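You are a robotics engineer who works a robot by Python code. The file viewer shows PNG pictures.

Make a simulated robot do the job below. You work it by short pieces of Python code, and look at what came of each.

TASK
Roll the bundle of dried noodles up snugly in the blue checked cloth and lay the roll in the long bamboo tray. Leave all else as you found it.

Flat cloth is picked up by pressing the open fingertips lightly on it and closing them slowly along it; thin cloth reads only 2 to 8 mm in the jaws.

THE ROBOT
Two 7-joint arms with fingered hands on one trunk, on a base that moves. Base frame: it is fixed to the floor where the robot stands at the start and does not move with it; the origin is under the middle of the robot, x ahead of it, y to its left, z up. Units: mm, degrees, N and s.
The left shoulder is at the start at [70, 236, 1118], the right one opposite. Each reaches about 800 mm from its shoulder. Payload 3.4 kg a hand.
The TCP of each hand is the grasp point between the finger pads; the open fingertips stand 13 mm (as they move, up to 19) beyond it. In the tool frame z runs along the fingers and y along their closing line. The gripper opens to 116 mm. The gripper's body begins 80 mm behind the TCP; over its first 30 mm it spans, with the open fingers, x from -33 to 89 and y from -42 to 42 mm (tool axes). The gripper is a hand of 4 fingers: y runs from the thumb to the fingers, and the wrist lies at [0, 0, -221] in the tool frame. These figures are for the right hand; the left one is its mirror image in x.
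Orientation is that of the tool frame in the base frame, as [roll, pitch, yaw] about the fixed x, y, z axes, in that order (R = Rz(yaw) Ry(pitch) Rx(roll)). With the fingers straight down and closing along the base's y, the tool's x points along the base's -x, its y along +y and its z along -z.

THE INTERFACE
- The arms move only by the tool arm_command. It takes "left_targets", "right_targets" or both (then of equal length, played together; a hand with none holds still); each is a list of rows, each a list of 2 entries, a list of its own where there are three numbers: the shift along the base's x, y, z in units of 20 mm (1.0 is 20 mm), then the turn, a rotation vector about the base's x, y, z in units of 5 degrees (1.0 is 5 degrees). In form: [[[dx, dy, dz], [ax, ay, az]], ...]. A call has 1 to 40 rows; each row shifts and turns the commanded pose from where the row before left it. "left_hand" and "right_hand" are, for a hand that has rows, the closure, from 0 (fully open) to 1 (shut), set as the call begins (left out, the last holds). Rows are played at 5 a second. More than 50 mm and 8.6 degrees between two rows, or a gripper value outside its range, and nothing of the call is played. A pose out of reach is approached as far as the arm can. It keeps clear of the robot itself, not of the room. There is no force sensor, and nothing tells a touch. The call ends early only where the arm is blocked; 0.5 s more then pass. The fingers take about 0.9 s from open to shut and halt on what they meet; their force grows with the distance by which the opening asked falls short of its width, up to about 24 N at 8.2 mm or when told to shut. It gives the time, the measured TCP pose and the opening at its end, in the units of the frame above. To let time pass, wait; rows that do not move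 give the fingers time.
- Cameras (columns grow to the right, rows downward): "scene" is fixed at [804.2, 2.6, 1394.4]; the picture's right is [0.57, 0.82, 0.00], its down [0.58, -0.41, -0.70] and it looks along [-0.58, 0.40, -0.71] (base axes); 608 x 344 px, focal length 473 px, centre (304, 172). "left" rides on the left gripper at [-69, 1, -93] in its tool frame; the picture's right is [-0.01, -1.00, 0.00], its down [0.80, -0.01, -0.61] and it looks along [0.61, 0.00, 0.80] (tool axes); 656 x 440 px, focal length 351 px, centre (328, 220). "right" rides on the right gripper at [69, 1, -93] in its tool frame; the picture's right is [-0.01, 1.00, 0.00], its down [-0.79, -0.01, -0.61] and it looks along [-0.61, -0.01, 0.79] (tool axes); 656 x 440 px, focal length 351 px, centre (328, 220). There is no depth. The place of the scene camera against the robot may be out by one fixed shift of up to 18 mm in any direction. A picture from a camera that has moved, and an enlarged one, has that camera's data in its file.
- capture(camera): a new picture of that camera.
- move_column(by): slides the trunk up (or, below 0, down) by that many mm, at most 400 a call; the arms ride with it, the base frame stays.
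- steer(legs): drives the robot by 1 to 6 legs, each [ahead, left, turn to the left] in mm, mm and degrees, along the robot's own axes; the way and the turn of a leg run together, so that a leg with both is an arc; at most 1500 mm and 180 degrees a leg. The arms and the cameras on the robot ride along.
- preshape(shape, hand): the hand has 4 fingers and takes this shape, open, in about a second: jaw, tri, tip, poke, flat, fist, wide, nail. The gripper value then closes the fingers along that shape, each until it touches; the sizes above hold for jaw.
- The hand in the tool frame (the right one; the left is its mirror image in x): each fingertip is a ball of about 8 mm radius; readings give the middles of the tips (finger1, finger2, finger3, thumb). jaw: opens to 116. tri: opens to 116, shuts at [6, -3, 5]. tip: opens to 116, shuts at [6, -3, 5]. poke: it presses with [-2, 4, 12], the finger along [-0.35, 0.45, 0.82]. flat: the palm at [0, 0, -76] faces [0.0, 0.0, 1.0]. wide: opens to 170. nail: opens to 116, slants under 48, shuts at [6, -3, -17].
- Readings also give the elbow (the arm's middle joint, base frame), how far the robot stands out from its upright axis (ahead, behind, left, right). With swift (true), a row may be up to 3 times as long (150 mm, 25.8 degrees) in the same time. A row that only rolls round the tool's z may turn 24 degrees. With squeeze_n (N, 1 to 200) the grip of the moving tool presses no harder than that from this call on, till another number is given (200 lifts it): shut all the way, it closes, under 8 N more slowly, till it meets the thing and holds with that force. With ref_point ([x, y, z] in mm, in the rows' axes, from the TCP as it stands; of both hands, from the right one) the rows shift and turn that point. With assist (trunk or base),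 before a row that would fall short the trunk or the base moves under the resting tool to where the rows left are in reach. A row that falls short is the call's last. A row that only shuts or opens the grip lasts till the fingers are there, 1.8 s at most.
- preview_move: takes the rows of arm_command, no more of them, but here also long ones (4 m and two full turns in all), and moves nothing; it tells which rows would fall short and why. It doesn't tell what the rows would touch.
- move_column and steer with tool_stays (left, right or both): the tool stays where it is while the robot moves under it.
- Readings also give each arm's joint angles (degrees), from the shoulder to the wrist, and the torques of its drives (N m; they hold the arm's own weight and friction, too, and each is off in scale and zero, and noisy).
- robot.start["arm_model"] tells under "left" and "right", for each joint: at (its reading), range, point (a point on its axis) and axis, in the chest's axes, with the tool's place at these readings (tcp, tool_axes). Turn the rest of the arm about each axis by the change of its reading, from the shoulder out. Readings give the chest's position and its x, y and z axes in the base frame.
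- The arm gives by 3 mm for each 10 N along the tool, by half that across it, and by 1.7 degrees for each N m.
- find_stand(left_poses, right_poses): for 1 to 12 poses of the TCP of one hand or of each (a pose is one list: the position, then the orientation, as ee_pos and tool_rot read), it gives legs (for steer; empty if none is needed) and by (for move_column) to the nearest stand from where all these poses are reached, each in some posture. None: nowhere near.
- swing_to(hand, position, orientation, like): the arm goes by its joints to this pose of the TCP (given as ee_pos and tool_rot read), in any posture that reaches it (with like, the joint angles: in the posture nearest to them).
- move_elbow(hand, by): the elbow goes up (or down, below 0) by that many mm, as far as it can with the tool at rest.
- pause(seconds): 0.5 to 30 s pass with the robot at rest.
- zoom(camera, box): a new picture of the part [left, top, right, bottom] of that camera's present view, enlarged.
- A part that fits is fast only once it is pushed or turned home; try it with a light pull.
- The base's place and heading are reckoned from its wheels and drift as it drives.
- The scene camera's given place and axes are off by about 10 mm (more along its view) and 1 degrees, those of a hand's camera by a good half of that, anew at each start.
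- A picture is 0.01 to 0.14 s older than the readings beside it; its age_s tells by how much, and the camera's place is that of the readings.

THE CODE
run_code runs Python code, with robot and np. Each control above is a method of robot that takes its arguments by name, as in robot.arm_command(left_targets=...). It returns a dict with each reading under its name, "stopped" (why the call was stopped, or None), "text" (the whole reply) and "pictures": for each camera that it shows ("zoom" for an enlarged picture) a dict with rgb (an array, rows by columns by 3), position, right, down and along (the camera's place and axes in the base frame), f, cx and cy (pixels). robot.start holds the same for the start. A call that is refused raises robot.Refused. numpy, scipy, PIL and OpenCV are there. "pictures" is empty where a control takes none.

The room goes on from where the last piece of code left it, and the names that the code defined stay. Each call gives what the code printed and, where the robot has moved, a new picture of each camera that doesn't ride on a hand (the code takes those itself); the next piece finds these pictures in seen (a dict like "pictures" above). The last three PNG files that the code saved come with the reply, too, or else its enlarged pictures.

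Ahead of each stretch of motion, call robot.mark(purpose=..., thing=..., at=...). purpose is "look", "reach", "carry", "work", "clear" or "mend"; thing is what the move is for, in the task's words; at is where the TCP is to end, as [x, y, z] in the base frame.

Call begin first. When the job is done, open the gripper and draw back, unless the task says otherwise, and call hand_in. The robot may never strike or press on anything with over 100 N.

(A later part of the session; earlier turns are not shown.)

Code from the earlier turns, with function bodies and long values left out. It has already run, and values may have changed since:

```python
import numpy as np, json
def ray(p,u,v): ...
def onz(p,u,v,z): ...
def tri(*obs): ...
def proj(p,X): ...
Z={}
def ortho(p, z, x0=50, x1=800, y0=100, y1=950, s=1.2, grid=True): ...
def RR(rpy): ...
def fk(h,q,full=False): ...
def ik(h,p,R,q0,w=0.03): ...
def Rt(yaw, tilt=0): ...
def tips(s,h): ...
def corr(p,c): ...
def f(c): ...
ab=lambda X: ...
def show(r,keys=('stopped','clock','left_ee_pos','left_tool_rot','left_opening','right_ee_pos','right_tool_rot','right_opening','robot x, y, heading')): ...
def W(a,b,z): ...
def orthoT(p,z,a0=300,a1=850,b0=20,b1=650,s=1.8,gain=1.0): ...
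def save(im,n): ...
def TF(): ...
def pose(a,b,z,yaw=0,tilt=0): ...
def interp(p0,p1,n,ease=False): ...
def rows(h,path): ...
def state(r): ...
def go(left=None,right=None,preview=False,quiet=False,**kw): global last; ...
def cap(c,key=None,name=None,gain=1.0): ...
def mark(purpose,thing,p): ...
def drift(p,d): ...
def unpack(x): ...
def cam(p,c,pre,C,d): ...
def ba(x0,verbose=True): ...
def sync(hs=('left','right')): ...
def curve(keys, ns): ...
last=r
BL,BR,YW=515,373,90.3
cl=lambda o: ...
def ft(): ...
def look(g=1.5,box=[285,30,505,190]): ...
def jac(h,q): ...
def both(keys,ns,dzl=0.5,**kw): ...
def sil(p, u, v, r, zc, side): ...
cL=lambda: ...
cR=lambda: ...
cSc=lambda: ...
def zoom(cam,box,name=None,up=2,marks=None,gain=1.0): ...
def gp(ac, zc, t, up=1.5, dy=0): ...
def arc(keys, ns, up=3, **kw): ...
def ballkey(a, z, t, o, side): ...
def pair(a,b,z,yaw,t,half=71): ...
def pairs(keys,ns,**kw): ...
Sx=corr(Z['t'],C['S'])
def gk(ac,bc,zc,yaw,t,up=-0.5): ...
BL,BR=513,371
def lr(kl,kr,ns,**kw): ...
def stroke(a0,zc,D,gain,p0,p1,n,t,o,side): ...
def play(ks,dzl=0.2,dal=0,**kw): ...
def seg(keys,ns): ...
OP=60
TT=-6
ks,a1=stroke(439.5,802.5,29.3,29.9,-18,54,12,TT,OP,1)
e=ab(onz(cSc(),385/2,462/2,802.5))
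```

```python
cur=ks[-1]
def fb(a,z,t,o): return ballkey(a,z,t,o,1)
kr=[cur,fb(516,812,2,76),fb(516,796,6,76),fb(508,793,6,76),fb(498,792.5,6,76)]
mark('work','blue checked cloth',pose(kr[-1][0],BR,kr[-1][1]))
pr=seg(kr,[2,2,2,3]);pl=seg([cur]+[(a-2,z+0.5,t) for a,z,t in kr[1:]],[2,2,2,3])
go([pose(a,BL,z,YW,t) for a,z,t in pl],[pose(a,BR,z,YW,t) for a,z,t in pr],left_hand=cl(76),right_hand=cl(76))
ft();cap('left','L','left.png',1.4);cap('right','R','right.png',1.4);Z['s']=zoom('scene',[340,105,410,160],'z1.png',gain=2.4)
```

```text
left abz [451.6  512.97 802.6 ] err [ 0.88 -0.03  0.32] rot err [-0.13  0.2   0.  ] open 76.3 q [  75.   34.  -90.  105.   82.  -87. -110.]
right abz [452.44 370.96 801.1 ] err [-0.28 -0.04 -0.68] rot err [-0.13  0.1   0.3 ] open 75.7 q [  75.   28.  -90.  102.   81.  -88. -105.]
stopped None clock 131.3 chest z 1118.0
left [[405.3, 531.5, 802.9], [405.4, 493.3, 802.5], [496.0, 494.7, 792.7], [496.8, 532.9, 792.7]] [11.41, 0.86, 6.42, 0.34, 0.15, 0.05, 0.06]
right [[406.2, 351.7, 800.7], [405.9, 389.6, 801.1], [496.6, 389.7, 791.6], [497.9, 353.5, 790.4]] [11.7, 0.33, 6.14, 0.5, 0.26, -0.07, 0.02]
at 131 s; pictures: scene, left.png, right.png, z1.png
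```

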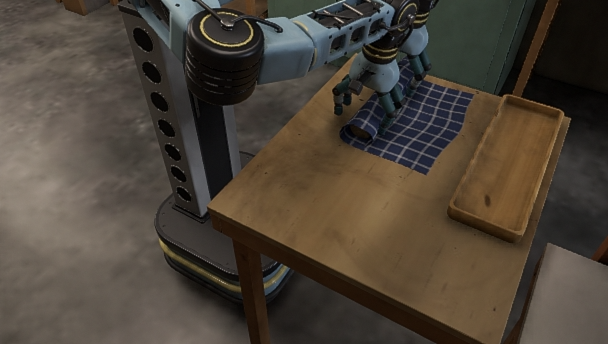

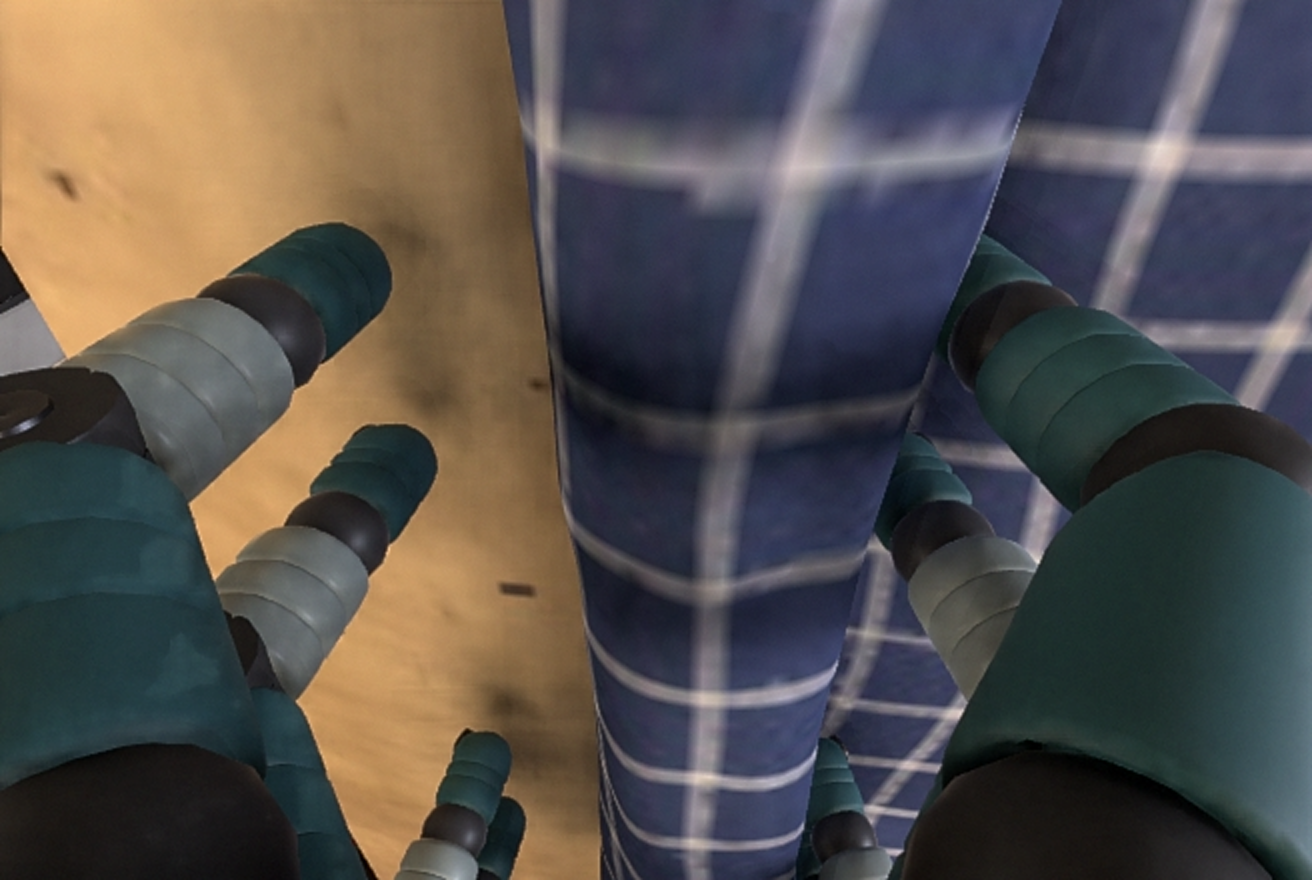

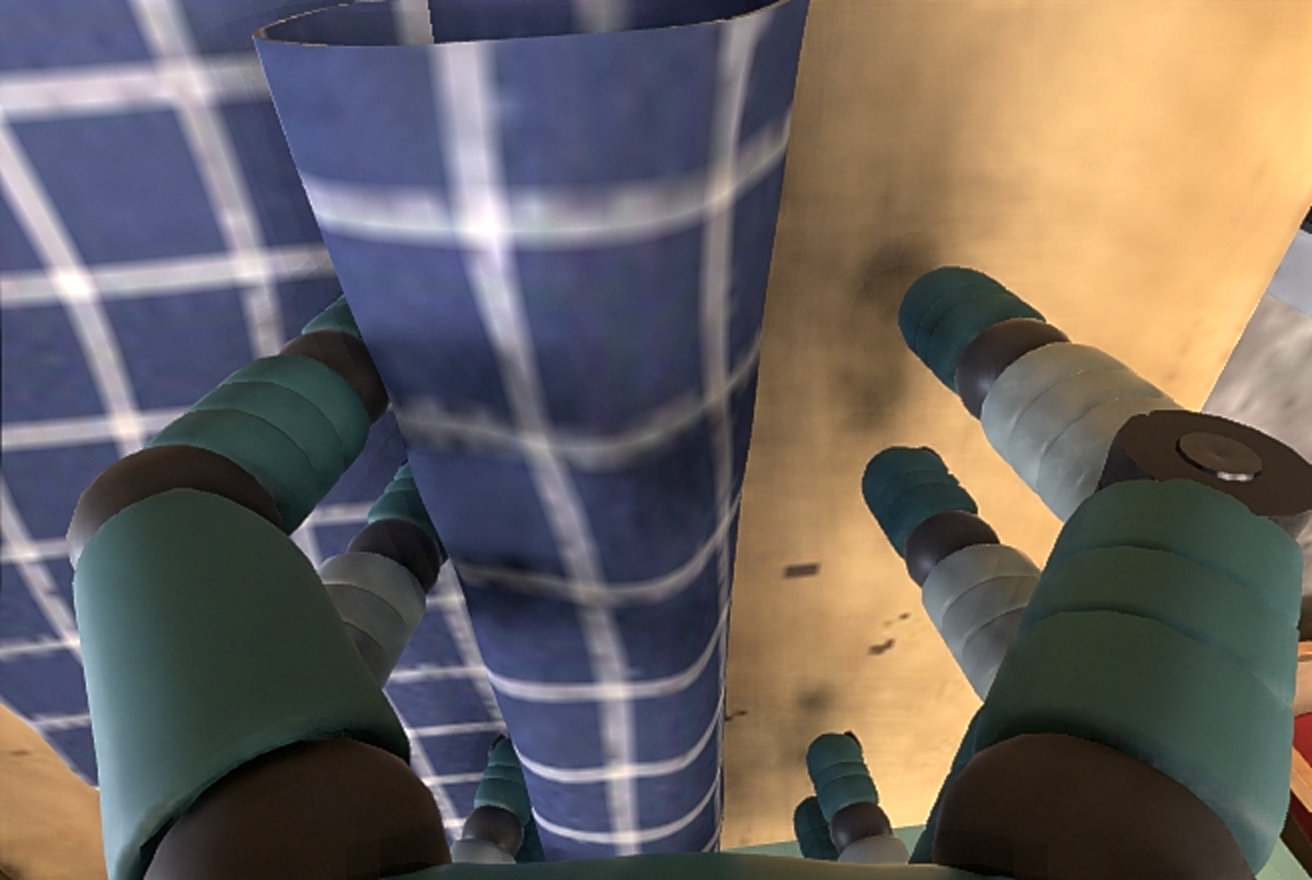

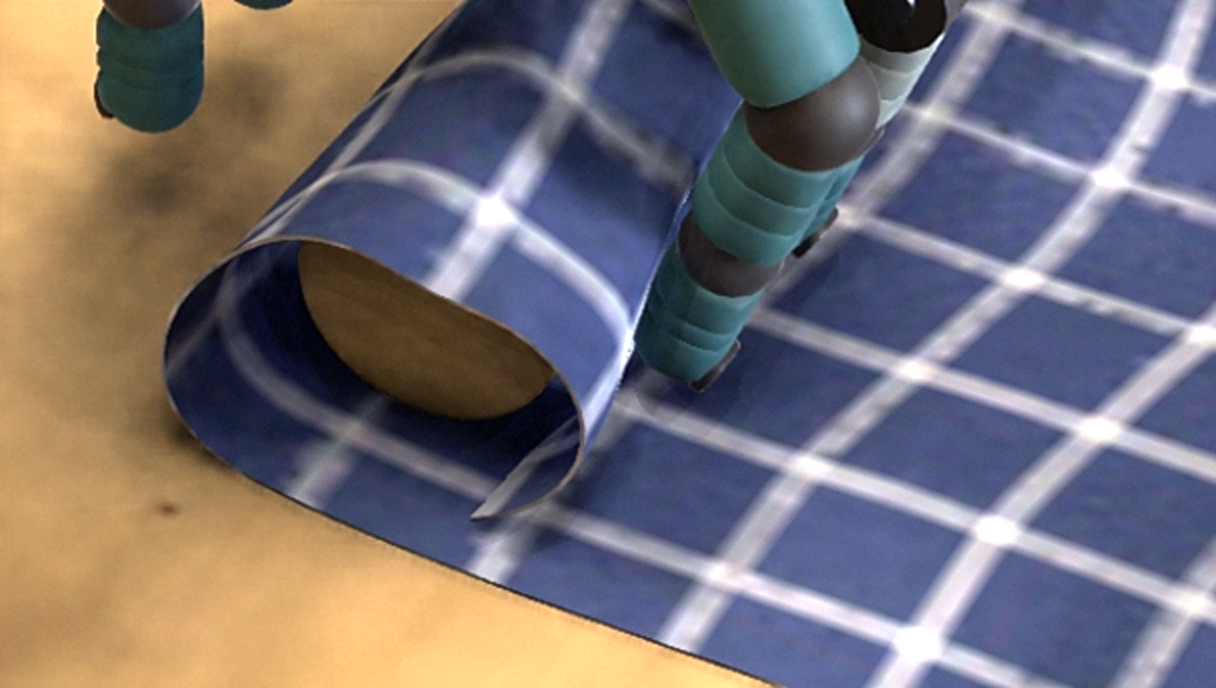

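```python
e=ab(onz(cSc(),433/2,332/2,802.5));print(e,ab(onz(cSc(),473/2,518/2,783)))
print('back',[sil(cL(),*uv,23,802.5,-1) for uv in [(505,30),(540,270),(570,510),(595,720)]],[sil(cR(),*uv,23,802.5,-1) for uv in [(805,30),(768,270),(742,500),(725,740)]])
print('front',[sil(cL(),*uv,23,802.5,1) for uv in [(1052,30),(968,270),(880,510),(820,720)]],[sil(cR(),*uv,23,802.5,1) for uv in [(258,45),(335,270),(425,500),(505,720)]])
def walk(a0,zc,D,gain,p0,p1,t,o,step=7.5,dD=0.0):
    # far tips from p0, then near tips up to p1; returns TCP keys, axis end
    half=np.degrees(np.arcsin((o/2+8)/D));pa=t+half;pb=t-half
    out=[];a_=a0
    for (q0,q1,side) in [(p0,pa,1),(pb,p1,-1)]:
        n=max(2,int(round((q1-q0)/step)));ab0=a_
        for i in range(0 if side==1 else 1,n+1):
            ph=np.radians(q0+(q1-q0)*i/n);a_=ab0+gain*(ph-np.radians(q0))
            Dd=D-(0.9*max(0,np.degrees(ph))/30)
            out.append(ballkey(a_+Dd*np.sin(ph),zc+Dd*np.cos(ph)+(dD if side==-1 else 0),t,o,side))
    return out,a_
ks,a1=walk(465,802.5,29.6,29.3,-25,30,-10,20,dD=1.0);print(a1,np.round(ks,1))
```

```text
[470.56 322.08 802.5 ] [485.82 308.78 783.  ]
back [(np.float64(457.1), 565), (np.float64(458.5), 535), (np.float64(459.9), 488), (np.float64(461.6), 418)] [(np.float64(459.8), 311), (np.float64(461.6), 343), (np.float64(462.4), 389), (np.float64(461.3), 474)]
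front [(np.float64(470.0), 566), (np.float64(468.9), 538), (np.float64(466.5), 494), (np.float64(466.4), 429)] [(np.float64(476.7), 312), (np.float64(475.7), 339), (np.float64(472.4), 383), (np.float64(468.2), 454)]
531.4313497516102 [[434.  830.6 -10. ]
 [441.4 832.  -10. ]
 [449.  833.  -10. ]
 [456.7 833.4 -10. ]
 [464.4 833.1 -10. ]
 [472.  832.3 -10. ]
 [479.4 831.1 -10. ]
 [486.6 829.3 -10. ]
 [493.8 833.8 -10. ]
 [501.  836.2 -10. ]
 [508.5 838.1 -10. ]
 [516.2 839.4 -10. ]
 [524.1 840.3 -10. ]
 [532.  840.7 -10. ]
 [540.  840.2 -10. ]
 [547.8 839.3 -10. ]
 [555.4 837.8 -10. ]
 [562.7 835.9 -10. ]]
at 131 s; pictures: none, as the robot has not moved
```

```python
ks,a1=walk(466,802.5,29.6,29.3,-25,30,-10,20,dD=1.0)
mark('work','bundle of dried noodles in the cloth',pose(ks[-1][0],BR,ks[-1][1]))
up1=fb(503,842,0,76)
play(seg([kr[-1],fb(506,802,5,76),up1],[2,3]),dzl=0.5,quiet=True)
play(seg([up1,(ks[0][0]+1,844,-10),ks[0]],[3,3])+ks[1:],dzl=0.9,left_hand=cl(20),right_hand=cl(20))
ft();cap('left','L','left.png',1.4);cap('right','R','right.png',1.4);Z['s']=zoom('scene',[355,90,475,180],'z1.png',gain=2)
```

```text
left abz [563.29 512.28 837.7 ] err [-0.44 -0.72  0.89] rot err [-0.05  0.1  -0.1 ] open 19.1 q [  79.   30.  -87.   94.   72.  -83. -116.]
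right abz [564.88 372.23 837.1 ] err [1.15 1.23 1.19] rot err [-0.25  0.3   0.1 ] open 18.6 q [  80.   24.  -88.   90.   71.  -84. -112.]
stopped None clock 138.0 chest z 1118.0
left [[547.6, 530.7, 831.8], [547.2, 493.9, 830.4], [581.8, 493.5, 835.8], [582.3, 530.7, 835.6]] [11.56, 0.49, 5.12, 0.93, 0.04, -0.01, 0.07]
right [[548.7, 353.8, 830.3], [548.3, 390.8, 829.4], [582.9, 390.8, 835.0], [583.5, 354.9, 835.9]] [11.08, -0.39, 4.91, -0.2, 0.2, -0.13, -0.04]
at 138 s; pictures: scene, left.png, right.png, z1.png
```

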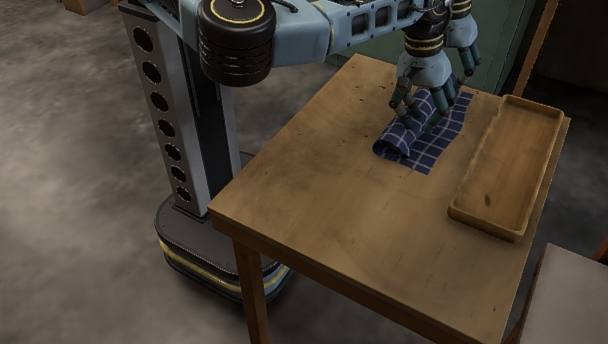

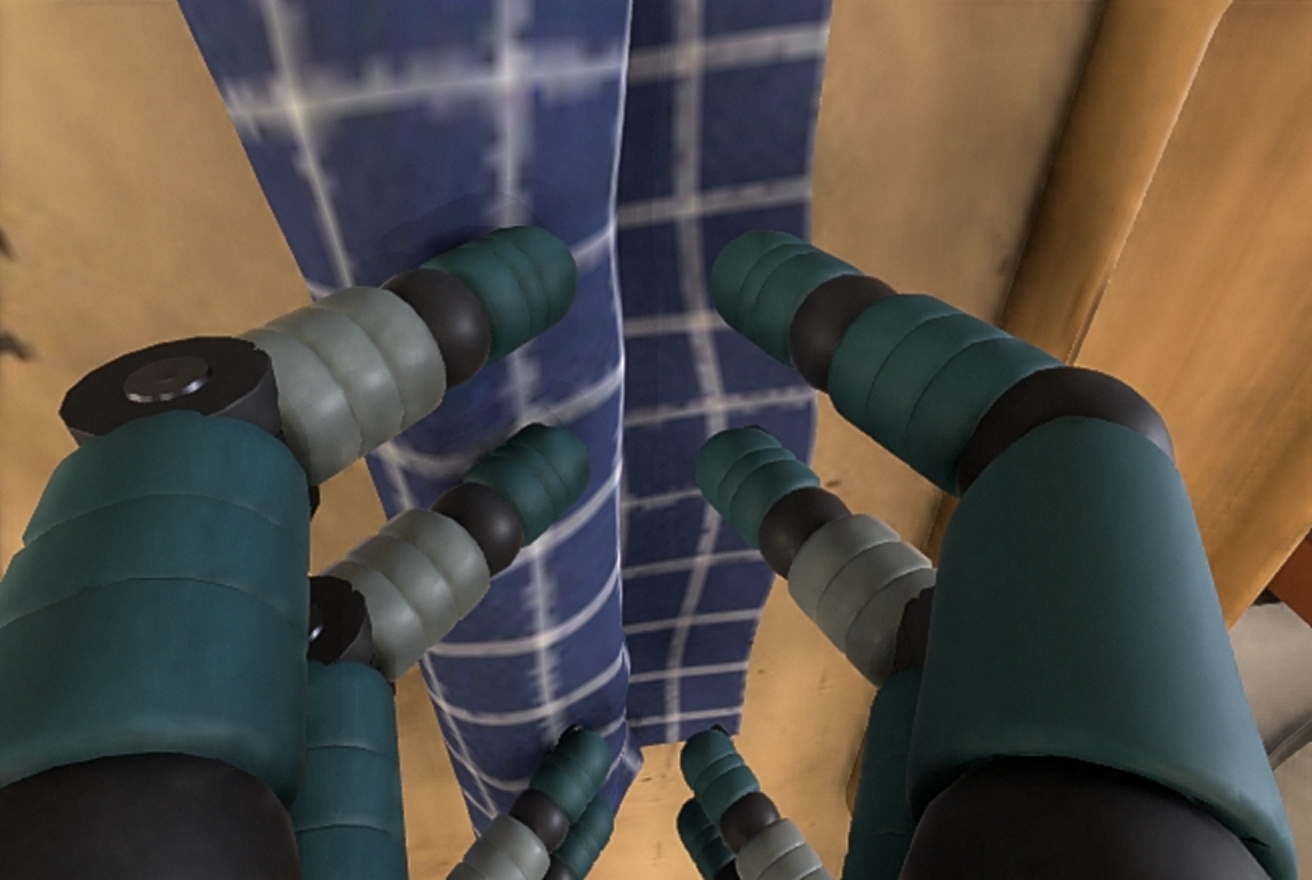

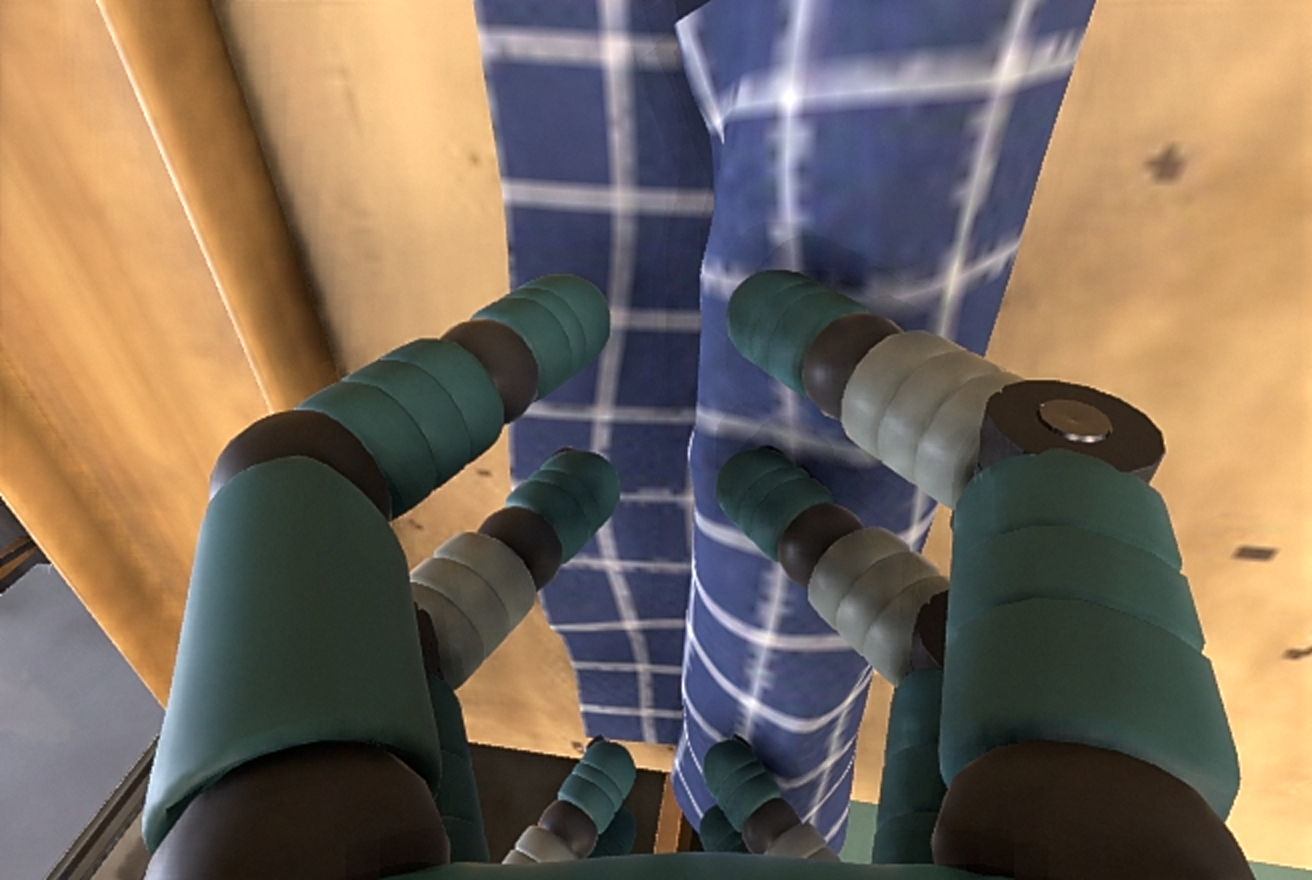

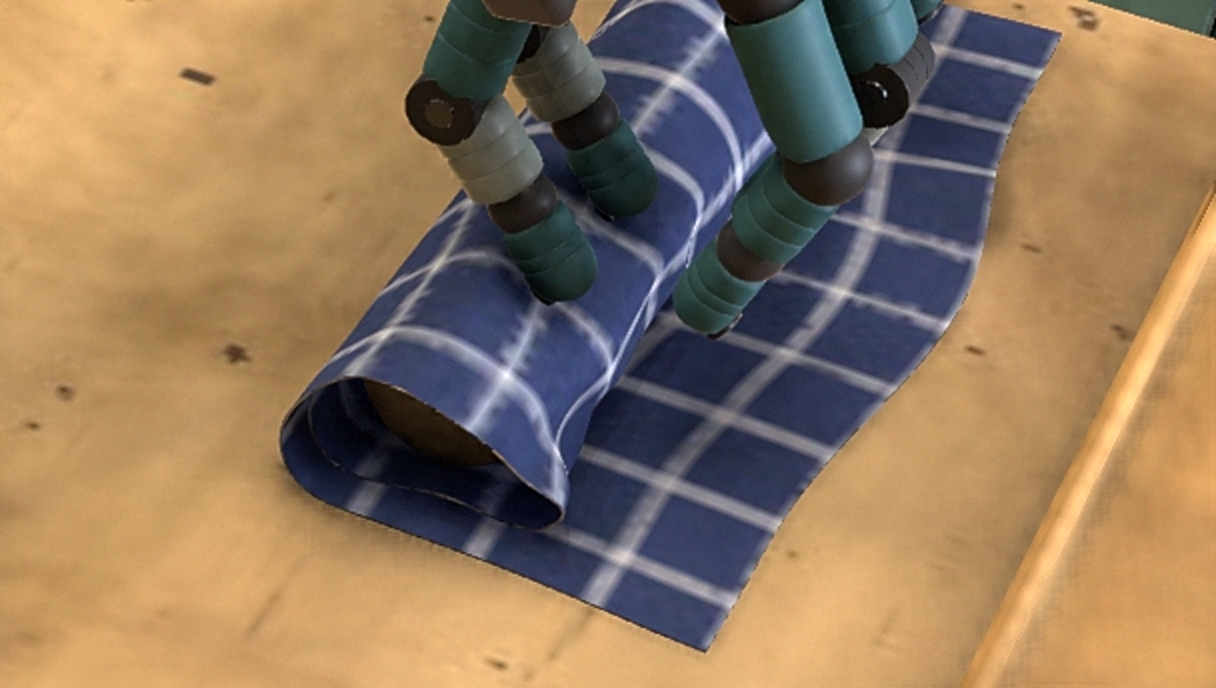

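```python
print('back',[sil(cL(),*uv,24.5,804,-1) for uv in [(195,30),(300,275),(385,500),(450,740)]],[sil(cR(),*uv,24.5,804,-1) for uv in [(1085,30),(1012,270),(935,520),(858,720)]])
print('front',[sil(cL(),*uv,24.5,804,1) for uv in [(630,30),(615,250),(622,500),(630,690)]],[sil(cR(),*uv,24.5,804,1) for uv in [(678,25),(712,190),(695,430),(682,690)]])
print('far edge',[ab(onz(cL(),u/2,v/2,782)).round() for u,v in [(830,30),(810,200),(816,420),(755,630)]],[ab(onz(cR(),u/2,v/2,782)).round() for u,v in [(478,40),(512,260),(545,610),(583,710)]])
Z['s2']=zoom('scene',[368,132,418,167],'z1.png',gain=3.2,marks=[W(533+21.3*np.sin(t),324,804+21.3*np.cos(t)) for t in np.linspace(0,6.28,40)])
```

```text
back [(np.float64(528.5), 562), (np.float64(532.1), 524), (np.float64(534.9), 470), (np.float64(533.0), 368)] [(np.float64(531.9), 313), (np.float64(531.6), 352), (np.float64(531.2), 415), (np.float64(534.9), 502)]
front [(np.float64(541.3), 562), (np.float64(538.2), 526), (np.float64(538.5), 462), (np.float64(539.7), 382)] [(np.float64(544.1), 313), (np.float64(537.5), 340), (np.float64(539.2), 395), (np.float64(540.6), 500)]
far edge [array([608., 559., 782.]), array([609., 526., 782.]), array([620., 465., 782.]), array([612., 374., 782.])] [array([613., 319., 782.]), array([612., 366., 782.]), array([617., 497., 782.]), array([608., 557., 782.])]
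at 138 s; pictures: z1.png
```

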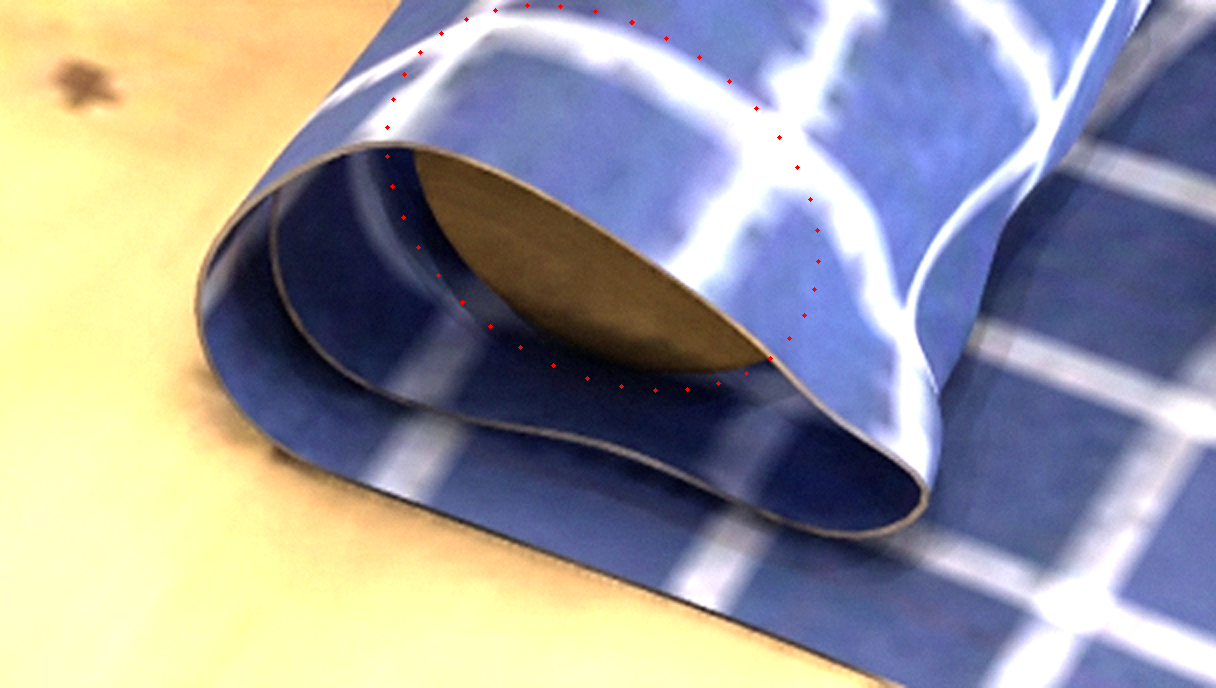

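```python
cur=ks[-1]
ks,a1=walk(535.5,803.5,30.5,31,-46,30,-10,26,dD=0.3,step=8);print(a1,len(ks),ks[0],ks[-1])
app=seg([cur,(555,850,-10),(505,849,-10),(ks[0][0]-4,ks[0][1]+7,-10),ks[0]],[2,3,2,2])
play(app+ks[1:],preview=True,dzl=0.9)
mark('work','bundle of dried noodles in the cloth',pose(ks[-1][0],BR,ks[-1][1]))
play(app+ks[1:],dzl=0.9,left_hand=cl(26),right_hand=cl(26))
ft();cap('left','L','left.png',1.4);cap('right','R','right.png',1.4);Z['s']=zoom('scene',[385,105,505,195],'z1.png',gain=2)
```

```text
623.7060203845454 21 (np.float64(492.09775647691356), np.float64(825.4721034565488), -10) (np.float64(658.4055663983005), np.float64(837.5125985715799), -10)
every row is in reach
left fingertips at the last pose, as now bent (base frame): [[378.0, 744.0, 831.0], [393.0, 709.0, 830.0], [425.0, 723.0, 836.0], [411.0, 757.0, 837.0]]
right fingertips at the last pose, as now bent (base frame): [[450.0, 579.0, 830.0], [434.0, 613.0, 829.0], [466.0, 628.0, 836.0], [481.0, 594.0, 836.0]]
left abz [658.26 511.76 839.1 ] err [-0.14 -1.24  0.69] rot err [-0.05  0.2  -0.1 ] open 25.8 q [  82.   15.  -87.   61.   76.  -80. -134.]
right abz [660.06 369.44 838.2 ] err [ 1.65 -1.56  0.69] rot err [-0.35  0.3   0.  ] open 26.4 q [  82.   11.  -87.   58.   74.  -81. -131.]
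stopped None clock 144.5 chest z 1115.8
left [[639.4, 530.6, 831.1], [638.1, 492.6, 830.4], [680.3, 493.0, 837.3], [679.7, 529.5, 838.2]] [14.15, 0.43, 4.76, 0.32, -0.08, 0.21, 0.11]
right [[639.7, 350.3, 829.1], [640.0, 388.0, 829.2], [681.5, 388.3, 836.8], [681.8, 351.8, 837.6]] [14.48, -0.42, 4.89, -0.17, 0.05, 0.07, -0.02]
at 144 s; pictures: scene, left.png, right.png, z1.png
```

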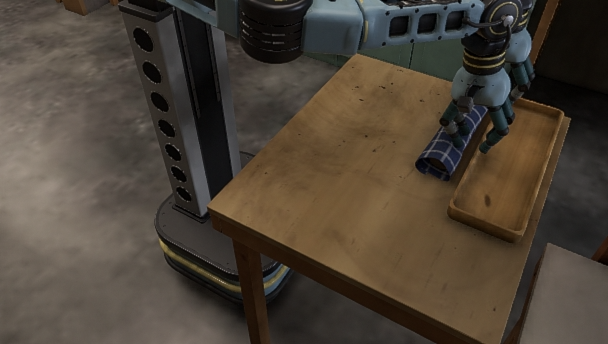

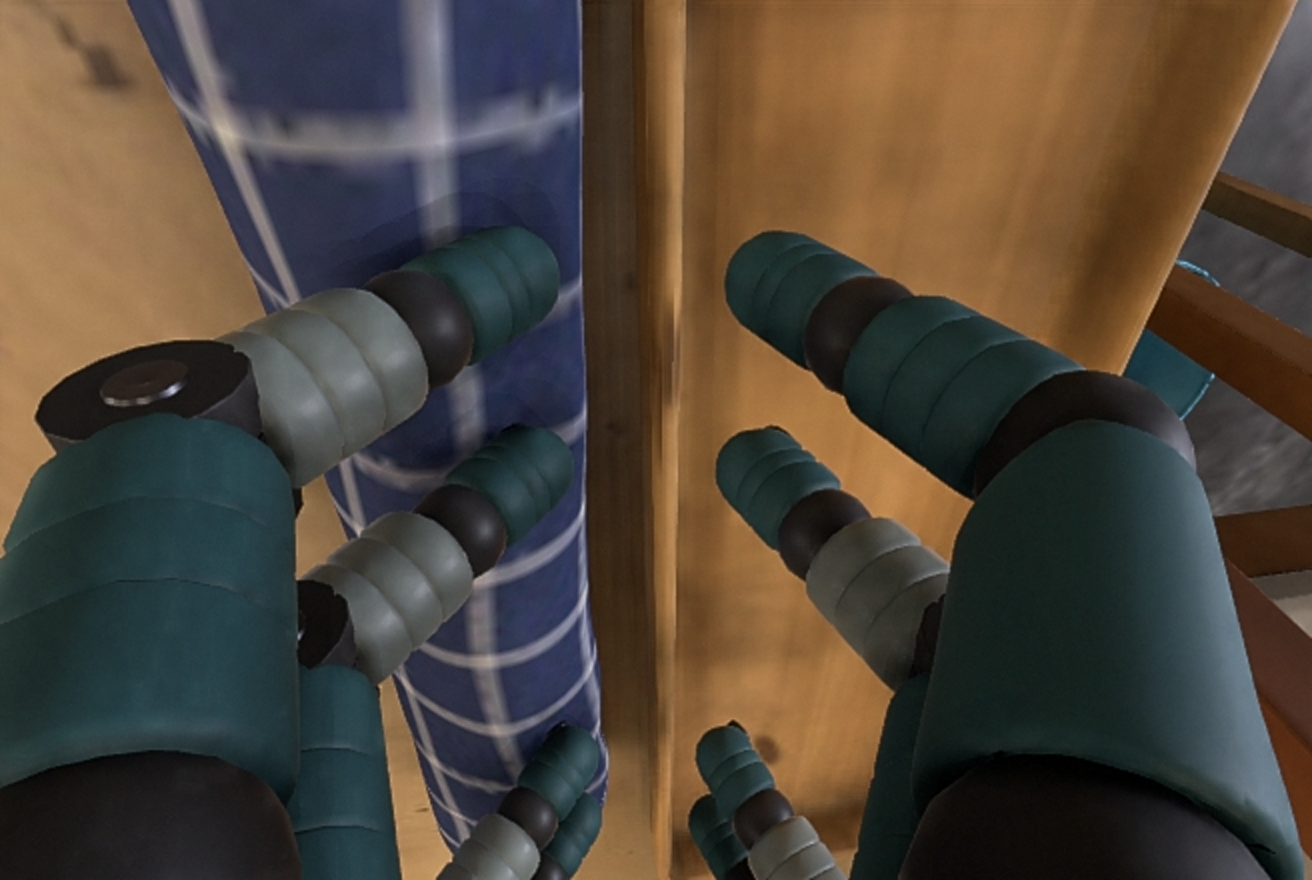

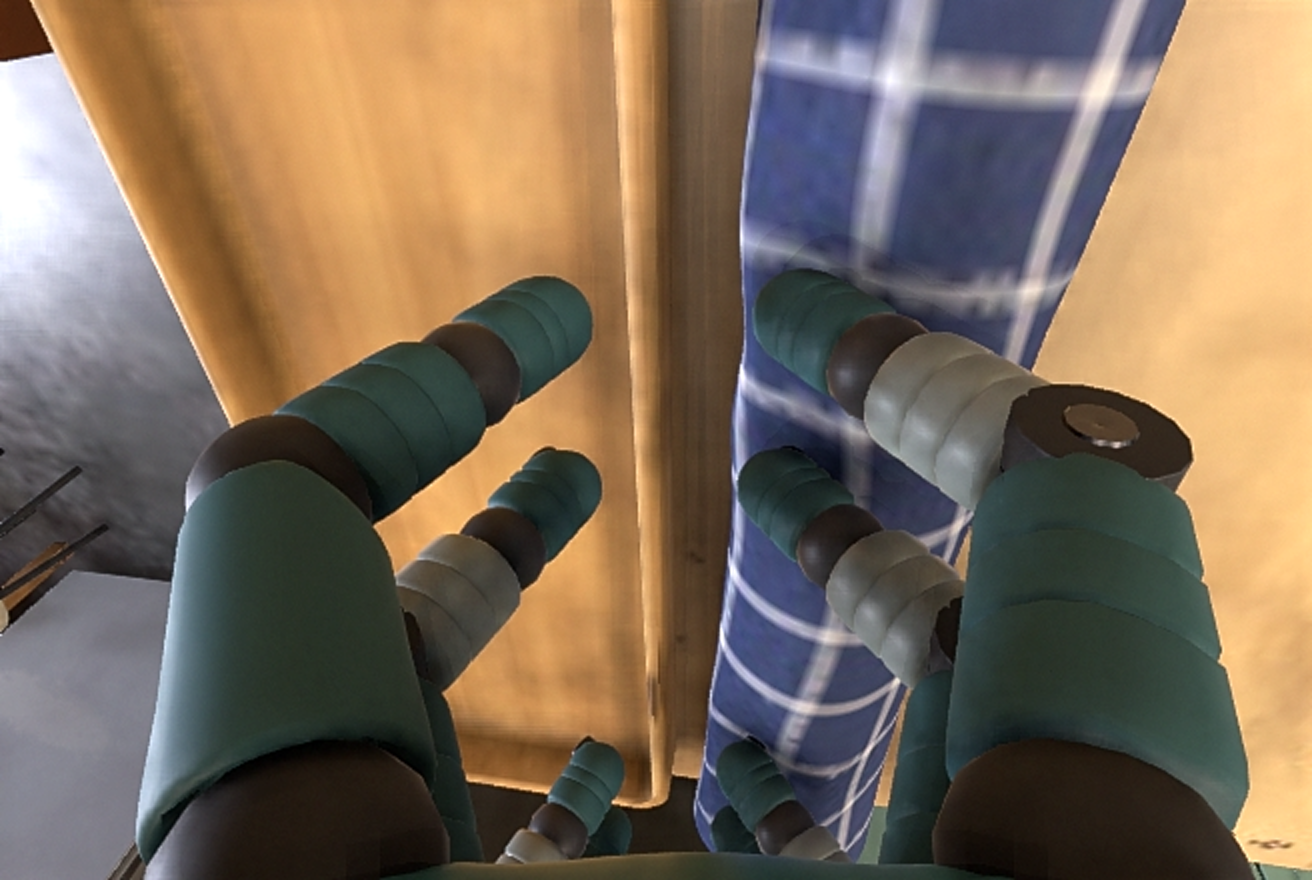

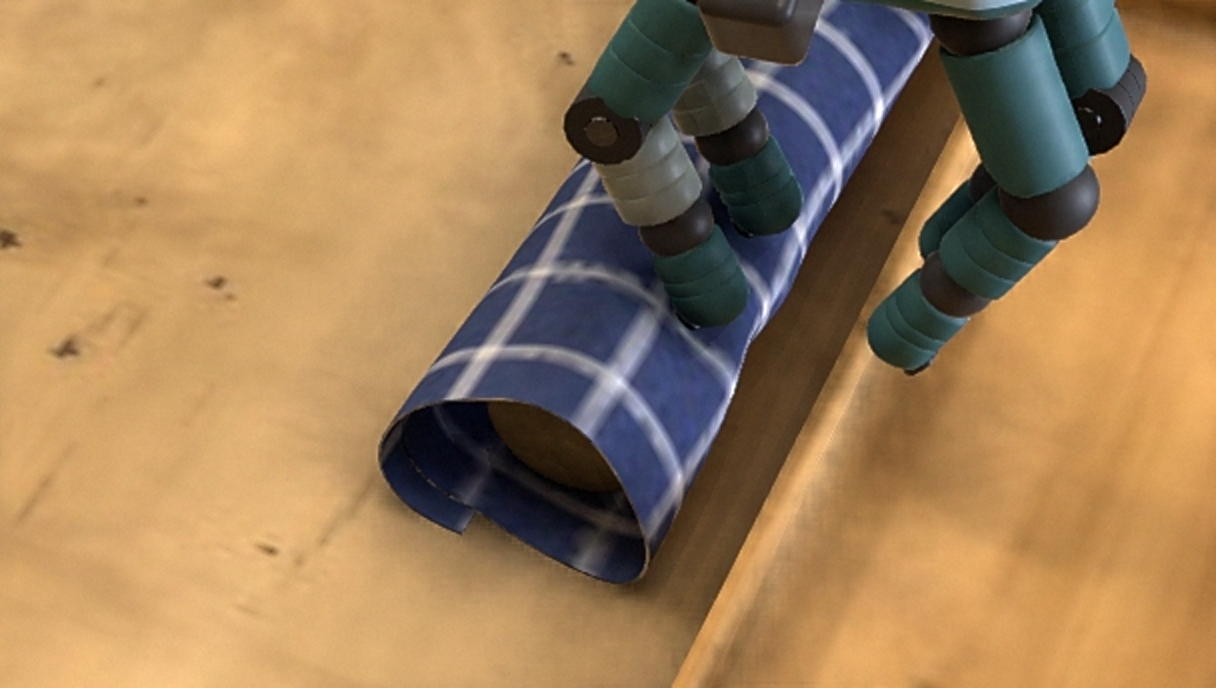

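```python
print('back',[sil(cL(),*uv,24.5,803.5,-1) for uv in [(140,30),(252,280),(345,520),(420,760)]],[sil(cR(),*uv,24.5,803.5,-1) for uv in [(1172,30),(1072,280),(968,540),(888,760)]])
print('front',[sil(cL(),*uv,24.5,803.5,1) for uv in [(581,30),(582,260),(587,500),(603,720)]],[sil(cR(),*uv,24.5,803.5,1) for uv in [(760,30),(741,230),(733,480),(708,720)]])
X,res=tri((Sx,811/2,521/2),(cL(),767/2,748/2));print('knot',ab(X),res)
for z in (804,808):
    print(z,'near rim',[ab(onz(cL(),u/2,v/2,z)).round(1)[:2] for u,v in [(686,30),(678,500)]],[ab(onz(cR(),u/2,v/2,z)).round(1)[:2] for u,v in [(612,30),(636,480)]],
      'far rim',[ab(onz(cL(),u/2,v/2,z)).round(1)[:2] for u,v in [(1285,30),(1135,350)]],[ab(onz(cR(),u/2,v/2,z)).round(1)[:2] for u,v in [(45,30),(225,415)]],'left end',ab(onz(cR(),560/2,795/2,z)).round(1))
print('tail',ab(onz(cSc(),461/2,533/2,781)), 'end front',ab(onz(cSc(),625/2,583/2,783)))
Z['s2']=zoom('scene',[405,143,460,185],'z1.png',gain=3.0,marks=[W(625+21.3*np.sin(t),324,803.5+21.3*np.cos(t)) for t in np.linspace(0,6.28,40)])
Z['s3']=zoom('scene',[400,70,600,250],'z2.png',gain=1.8)
```

```text
back [(np.float64(615.0), 561), (np.float64(617.7), 522), (np.float64(618.9), 462), (np.float64(616.2), 355)] [(np.float64(613.5), 312), (np.float64(614.6), 352), (np.float64(616.3), 420), (np.float64(616.6), 521)]
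front [(np.float64(627.6), 560), (np.float64(625.9), 522), (np.float64(624.0), 461), (np.float64(624.7), 363)] [(np.float64(624.3), 312), (np.float64(625.3), 346), (np.float64(623.3), 408), (np.float64(625.6), 513)]
knot [718.19 294.54 785.61] [0.1, 0.1]
804 near rim [array([669. , 560.4]), array([671.1, 458.3])] [array([673.5, 312.6]), array([672., 411.])] far rim [array([780.8, 559.6]), array([782.4, 492.3])] [array([784.2, 313.7]), array([783.2, 402.9])] left end [707.6 581.2 804. ]
808 near rim [array([668.2, 560.9]), array([670.2, 462.1])] [array([672.6, 312.1]), array([671.1, 407.6])] far rim [array([776.4, 560.2]), array([778. , 494.9])] [array([780. , 313.2]), array([779. , 399.7])] left end [705.7 572.7 808. ]
tail [609.42 301.51 781.  ] end front [646.98 304.02 783.  ]
at 144 s; pictures: z1.png, z2.png
```

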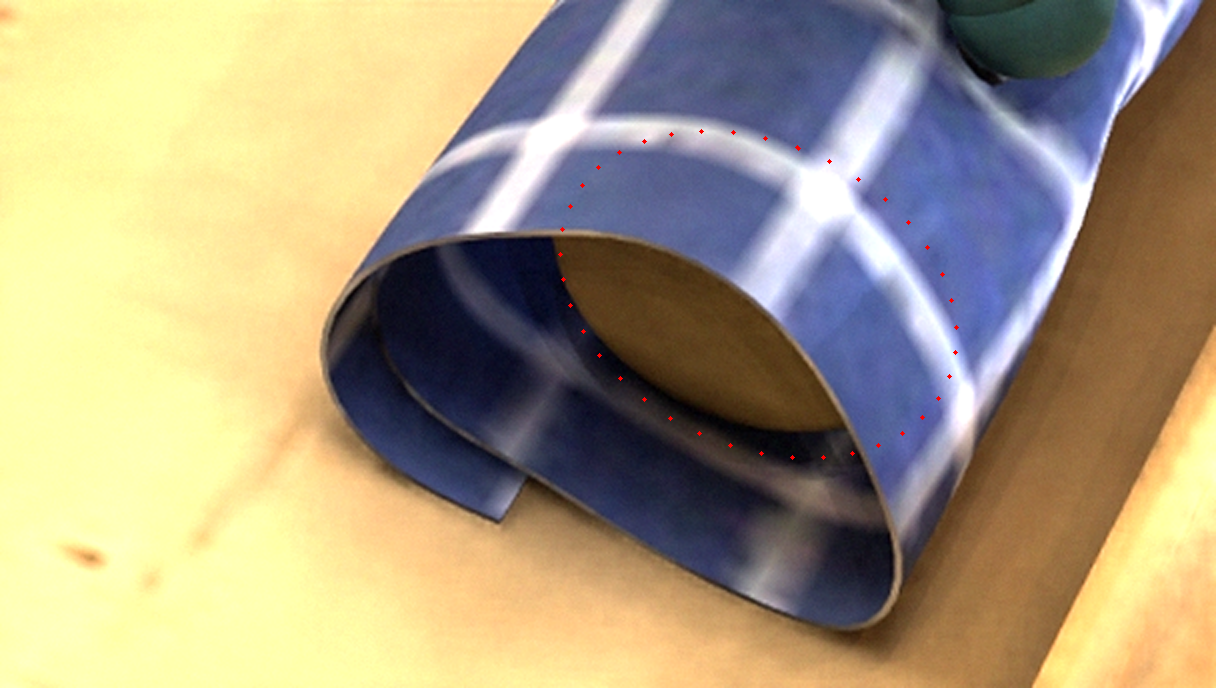

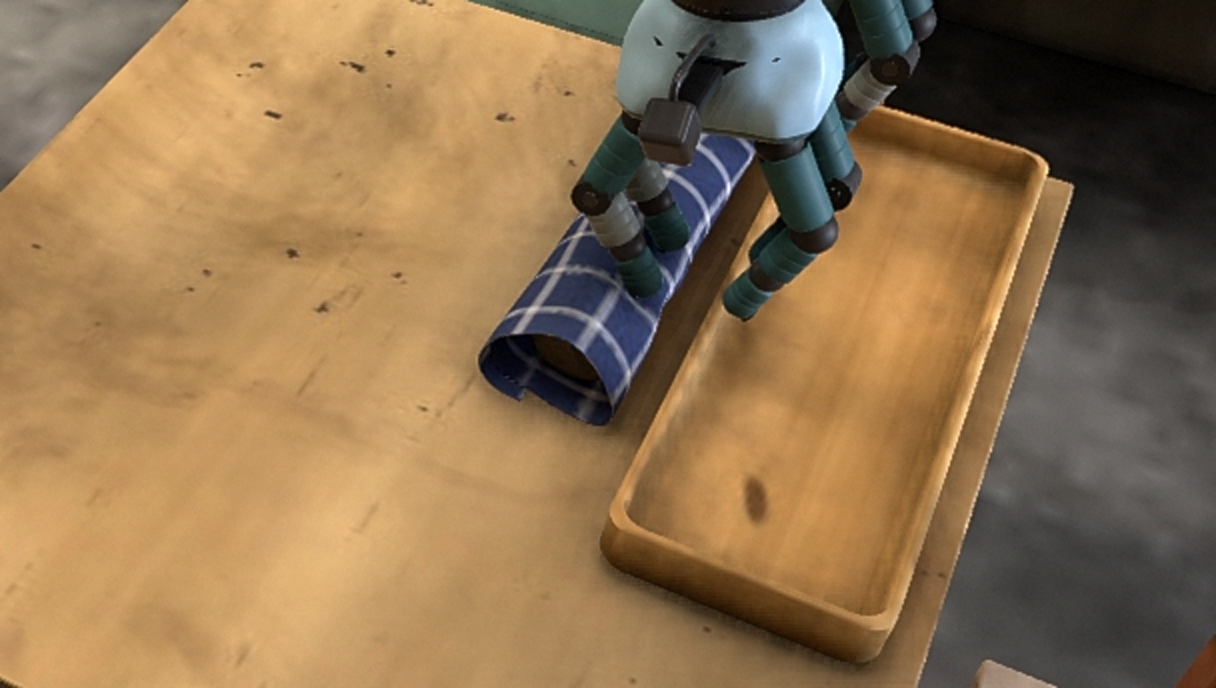

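```python
q=cR();Rr=RR(last['right_tool_rot']);pr_=np.array(last['right_ee_pos'])
def intool(u,v,x):
    o,d=ray(q,u/2,v/2);o=Rr.T@(o-pr_);d=Rr.T@d;return o+d*(x-o[0])/d[0]
for o_,kn,jt in [(26,(1100,425),(862,365)),(40,(1137,432),(893,368)),(60,(1190,447),(950,368)),(80,(1222,460),(1010,372))]:
    print(o_,intool(*kn,30).round(1),intool(*jt,19).round(1))
def rk(ac,bc,zc,yaw,t,up=-3): return gk(ac,bc,zc,yaw,t,up)
cur=(ks[-1][0],442,ks[-1][1],YW,-10)
keys=[cur,rk(624.5,442,803.5,YW,-19.5),rk(630,438,850,YW,-20),rk(700,418,862,91,-24),rk(746,410,836,91,-27),rk(733,410,809,91,-19.5)]
pairs(keys,[4,4,4,4,4],preview=True)
print(last['chest position'],ab(np.array(last['chest position'])))
for k in keys[-2:]:
    for h,p in zip(('left','right'),pair(*k)):
        Rc=np.array(last['chest axes']).T
        for dz in (0,-60):
            qq,e=ik(h,Rc.T@(p[0]-np.array(last['chest position'])-[0,0,dz]),Rc.T@p[1],np.array(last[h+'_joint angles']));print(h,dz,qq.round(),round(e,1))
```

```text
26 [ 30.   45.  -41.6] [ 19.   29.7 -10.9]
40 [ 30.   48.1 -42.8] [ 19.   34.  -11.9]
60 [ 30.   51.8 -45.4] [ 19.   42.2 -12.1]
80 [ 30.   53.6 -47.5] [ 19.   50.4 -13.4]
every row is in reach
left fingertips at the last pose, as now bent (base frame): [[456.0, 743.0, 799.0], [471.0, 708.0, 798.0], [507.0, 724.0, 812.0], [491.0, 758.0, 812.0]]
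right fingertips at the last pose, as now bent (base frame): [[529.0, 578.0, 798.0], [514.0, 613.0, 799.0], [550.0, 630.0, 813.0], [565.0, 596.0, 814.0]]
[-117.3, 401.2, 1115.8] [  52.41  414.7  1115.8 ]
left 0 [  82.    2.  -91.   40.   67.  -62. -136.] 0.0
left -60 [  88.    4.  -89.   44.   70.  -68. -136.] 0.0
right 0 [  82.   10.  -91.   48.   66.  -63. -135.] 0.0
right -60 [  87.   12.  -89.   52.   69.  -69. -136.] 0.0
left 0 [  80.   -7.  -89.   22.   74.  -64. -148.] 0.0
left -60 [  86.   -2.  -88.   32.   75.  -71. -144.] 0.0
right 0 [  80.    4.  -89.   37.   72.  -66. -144.] 0.0
right -60 [  86.    7.  -88.   42.   74.  -72. -142.] 0.0
at 144 s; pictures: scene
```

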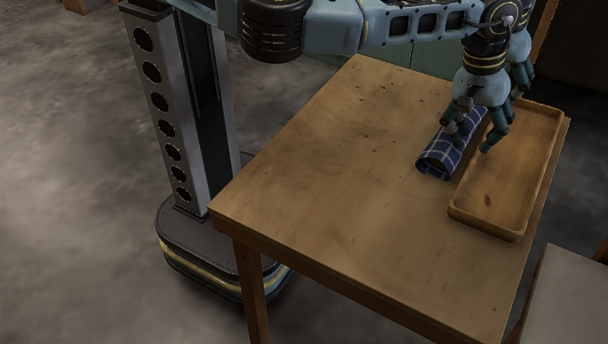

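```python
AC,ZC=624.3,803.5
c0=ks[-1];c1=(650,851,-12)
gopen=gp(AC,ZC,-16,up=-1.5,dy=-7.5);gpre=gp(AC,ZC,-16,up=23,dy=-6.5);gcl=gp(AC,ZC,-19,up=-3)
mark('reach','roll of cloth and noodles',pose(gcl[0],BR,gcl[1]))
play(seg([c0,(657,846,-10.5),c1],[1,1]),dzl=0.5,quiet=True)
play(seg([c1,(620,846,-16),gpre,gopen],[3,2,4]),dzl=0.3,left_hand=cl(64),right_hand=cl(64))
ft()
play(seg([gopen,gcl],[4])+[gcl]*3,dzl=0.3,left_hand=1,right_hand=1,squeeze_n=7.5)
ft();cap('left','L','left.png',1.4);cap('right','R','right.png',1.4);Z['s']=zoom('scene',[395,125,485,195],'z1.png',gain=2.4)
```

```text
left abz [615.33 511.35 804.6 ] err [-0.93 -1.65 -0.02] rot err [ 0.08  0.2  -0.09] open 63.6 q [  77.   25.  -90.   82.   65.  -74. -120.]
right abz [617.6  370.35 804.3 ] err [ 1.34 -0.65 -0.02] rot err [-0.22  0.3   0.01] open 62.6 q [  77.   20.  -91.   80.   65.  -76. -116.]
stopped None clock 148.1 chest z 1121.4
left [[578.0, 530.6, 788.7], [578.2, 492.6, 788.9], [654.9, 492.9, 811.2], [655.3, 531.4, 810.8]] [12.39, -0.22, 5.82, 0.41, -0.13, 0.18, 0.05]
right [[580.5, 352.0, 789.2], [579.8, 388.8, 790.2], [656.5, 389.7, 809.8], [656.3, 352.3, 811.0]] [12.54, -0.5, 6.06, -0.17, -0.1, 0.18, 0.07]
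left abz [623.43 511.65 805.5 ] err [-0.39 -1.35  0.28] rot err [-0.    0.3  -0.08] open 43.9 q [  77.   25.  -91.   83.   62.  -73. -119.]
right abz [623.89 370.78 805.2 ] err [ 0.08 -0.22  0.28] rot err [-0.4   0.1   0.02] open 43.1 q [  78.   20.  -92.   81.   62.  -74. -114.]
stopped None clock 150.0 chest z 1121.4
left [[595.3, 530.5, 791.1], [595.5, 492.4, 790.7], [653.7, 492.3, 809.9], [653.8, 531.7, 811.0]] [12.74, -0.32, 5.78, 0.25, -0.02, 0.11, 0.11]
right [[595.8, 351.9, 790.7], [595.7, 389.4, 790.5], [653.4, 390.8, 809.8], [653.5, 352.4, 810.9]] [12.77, -0.34, 6.33, 0.21, 0.26, -0.08, 0.03]
at 151 s; pictures: scene, left.png, right.png, z1.png
```

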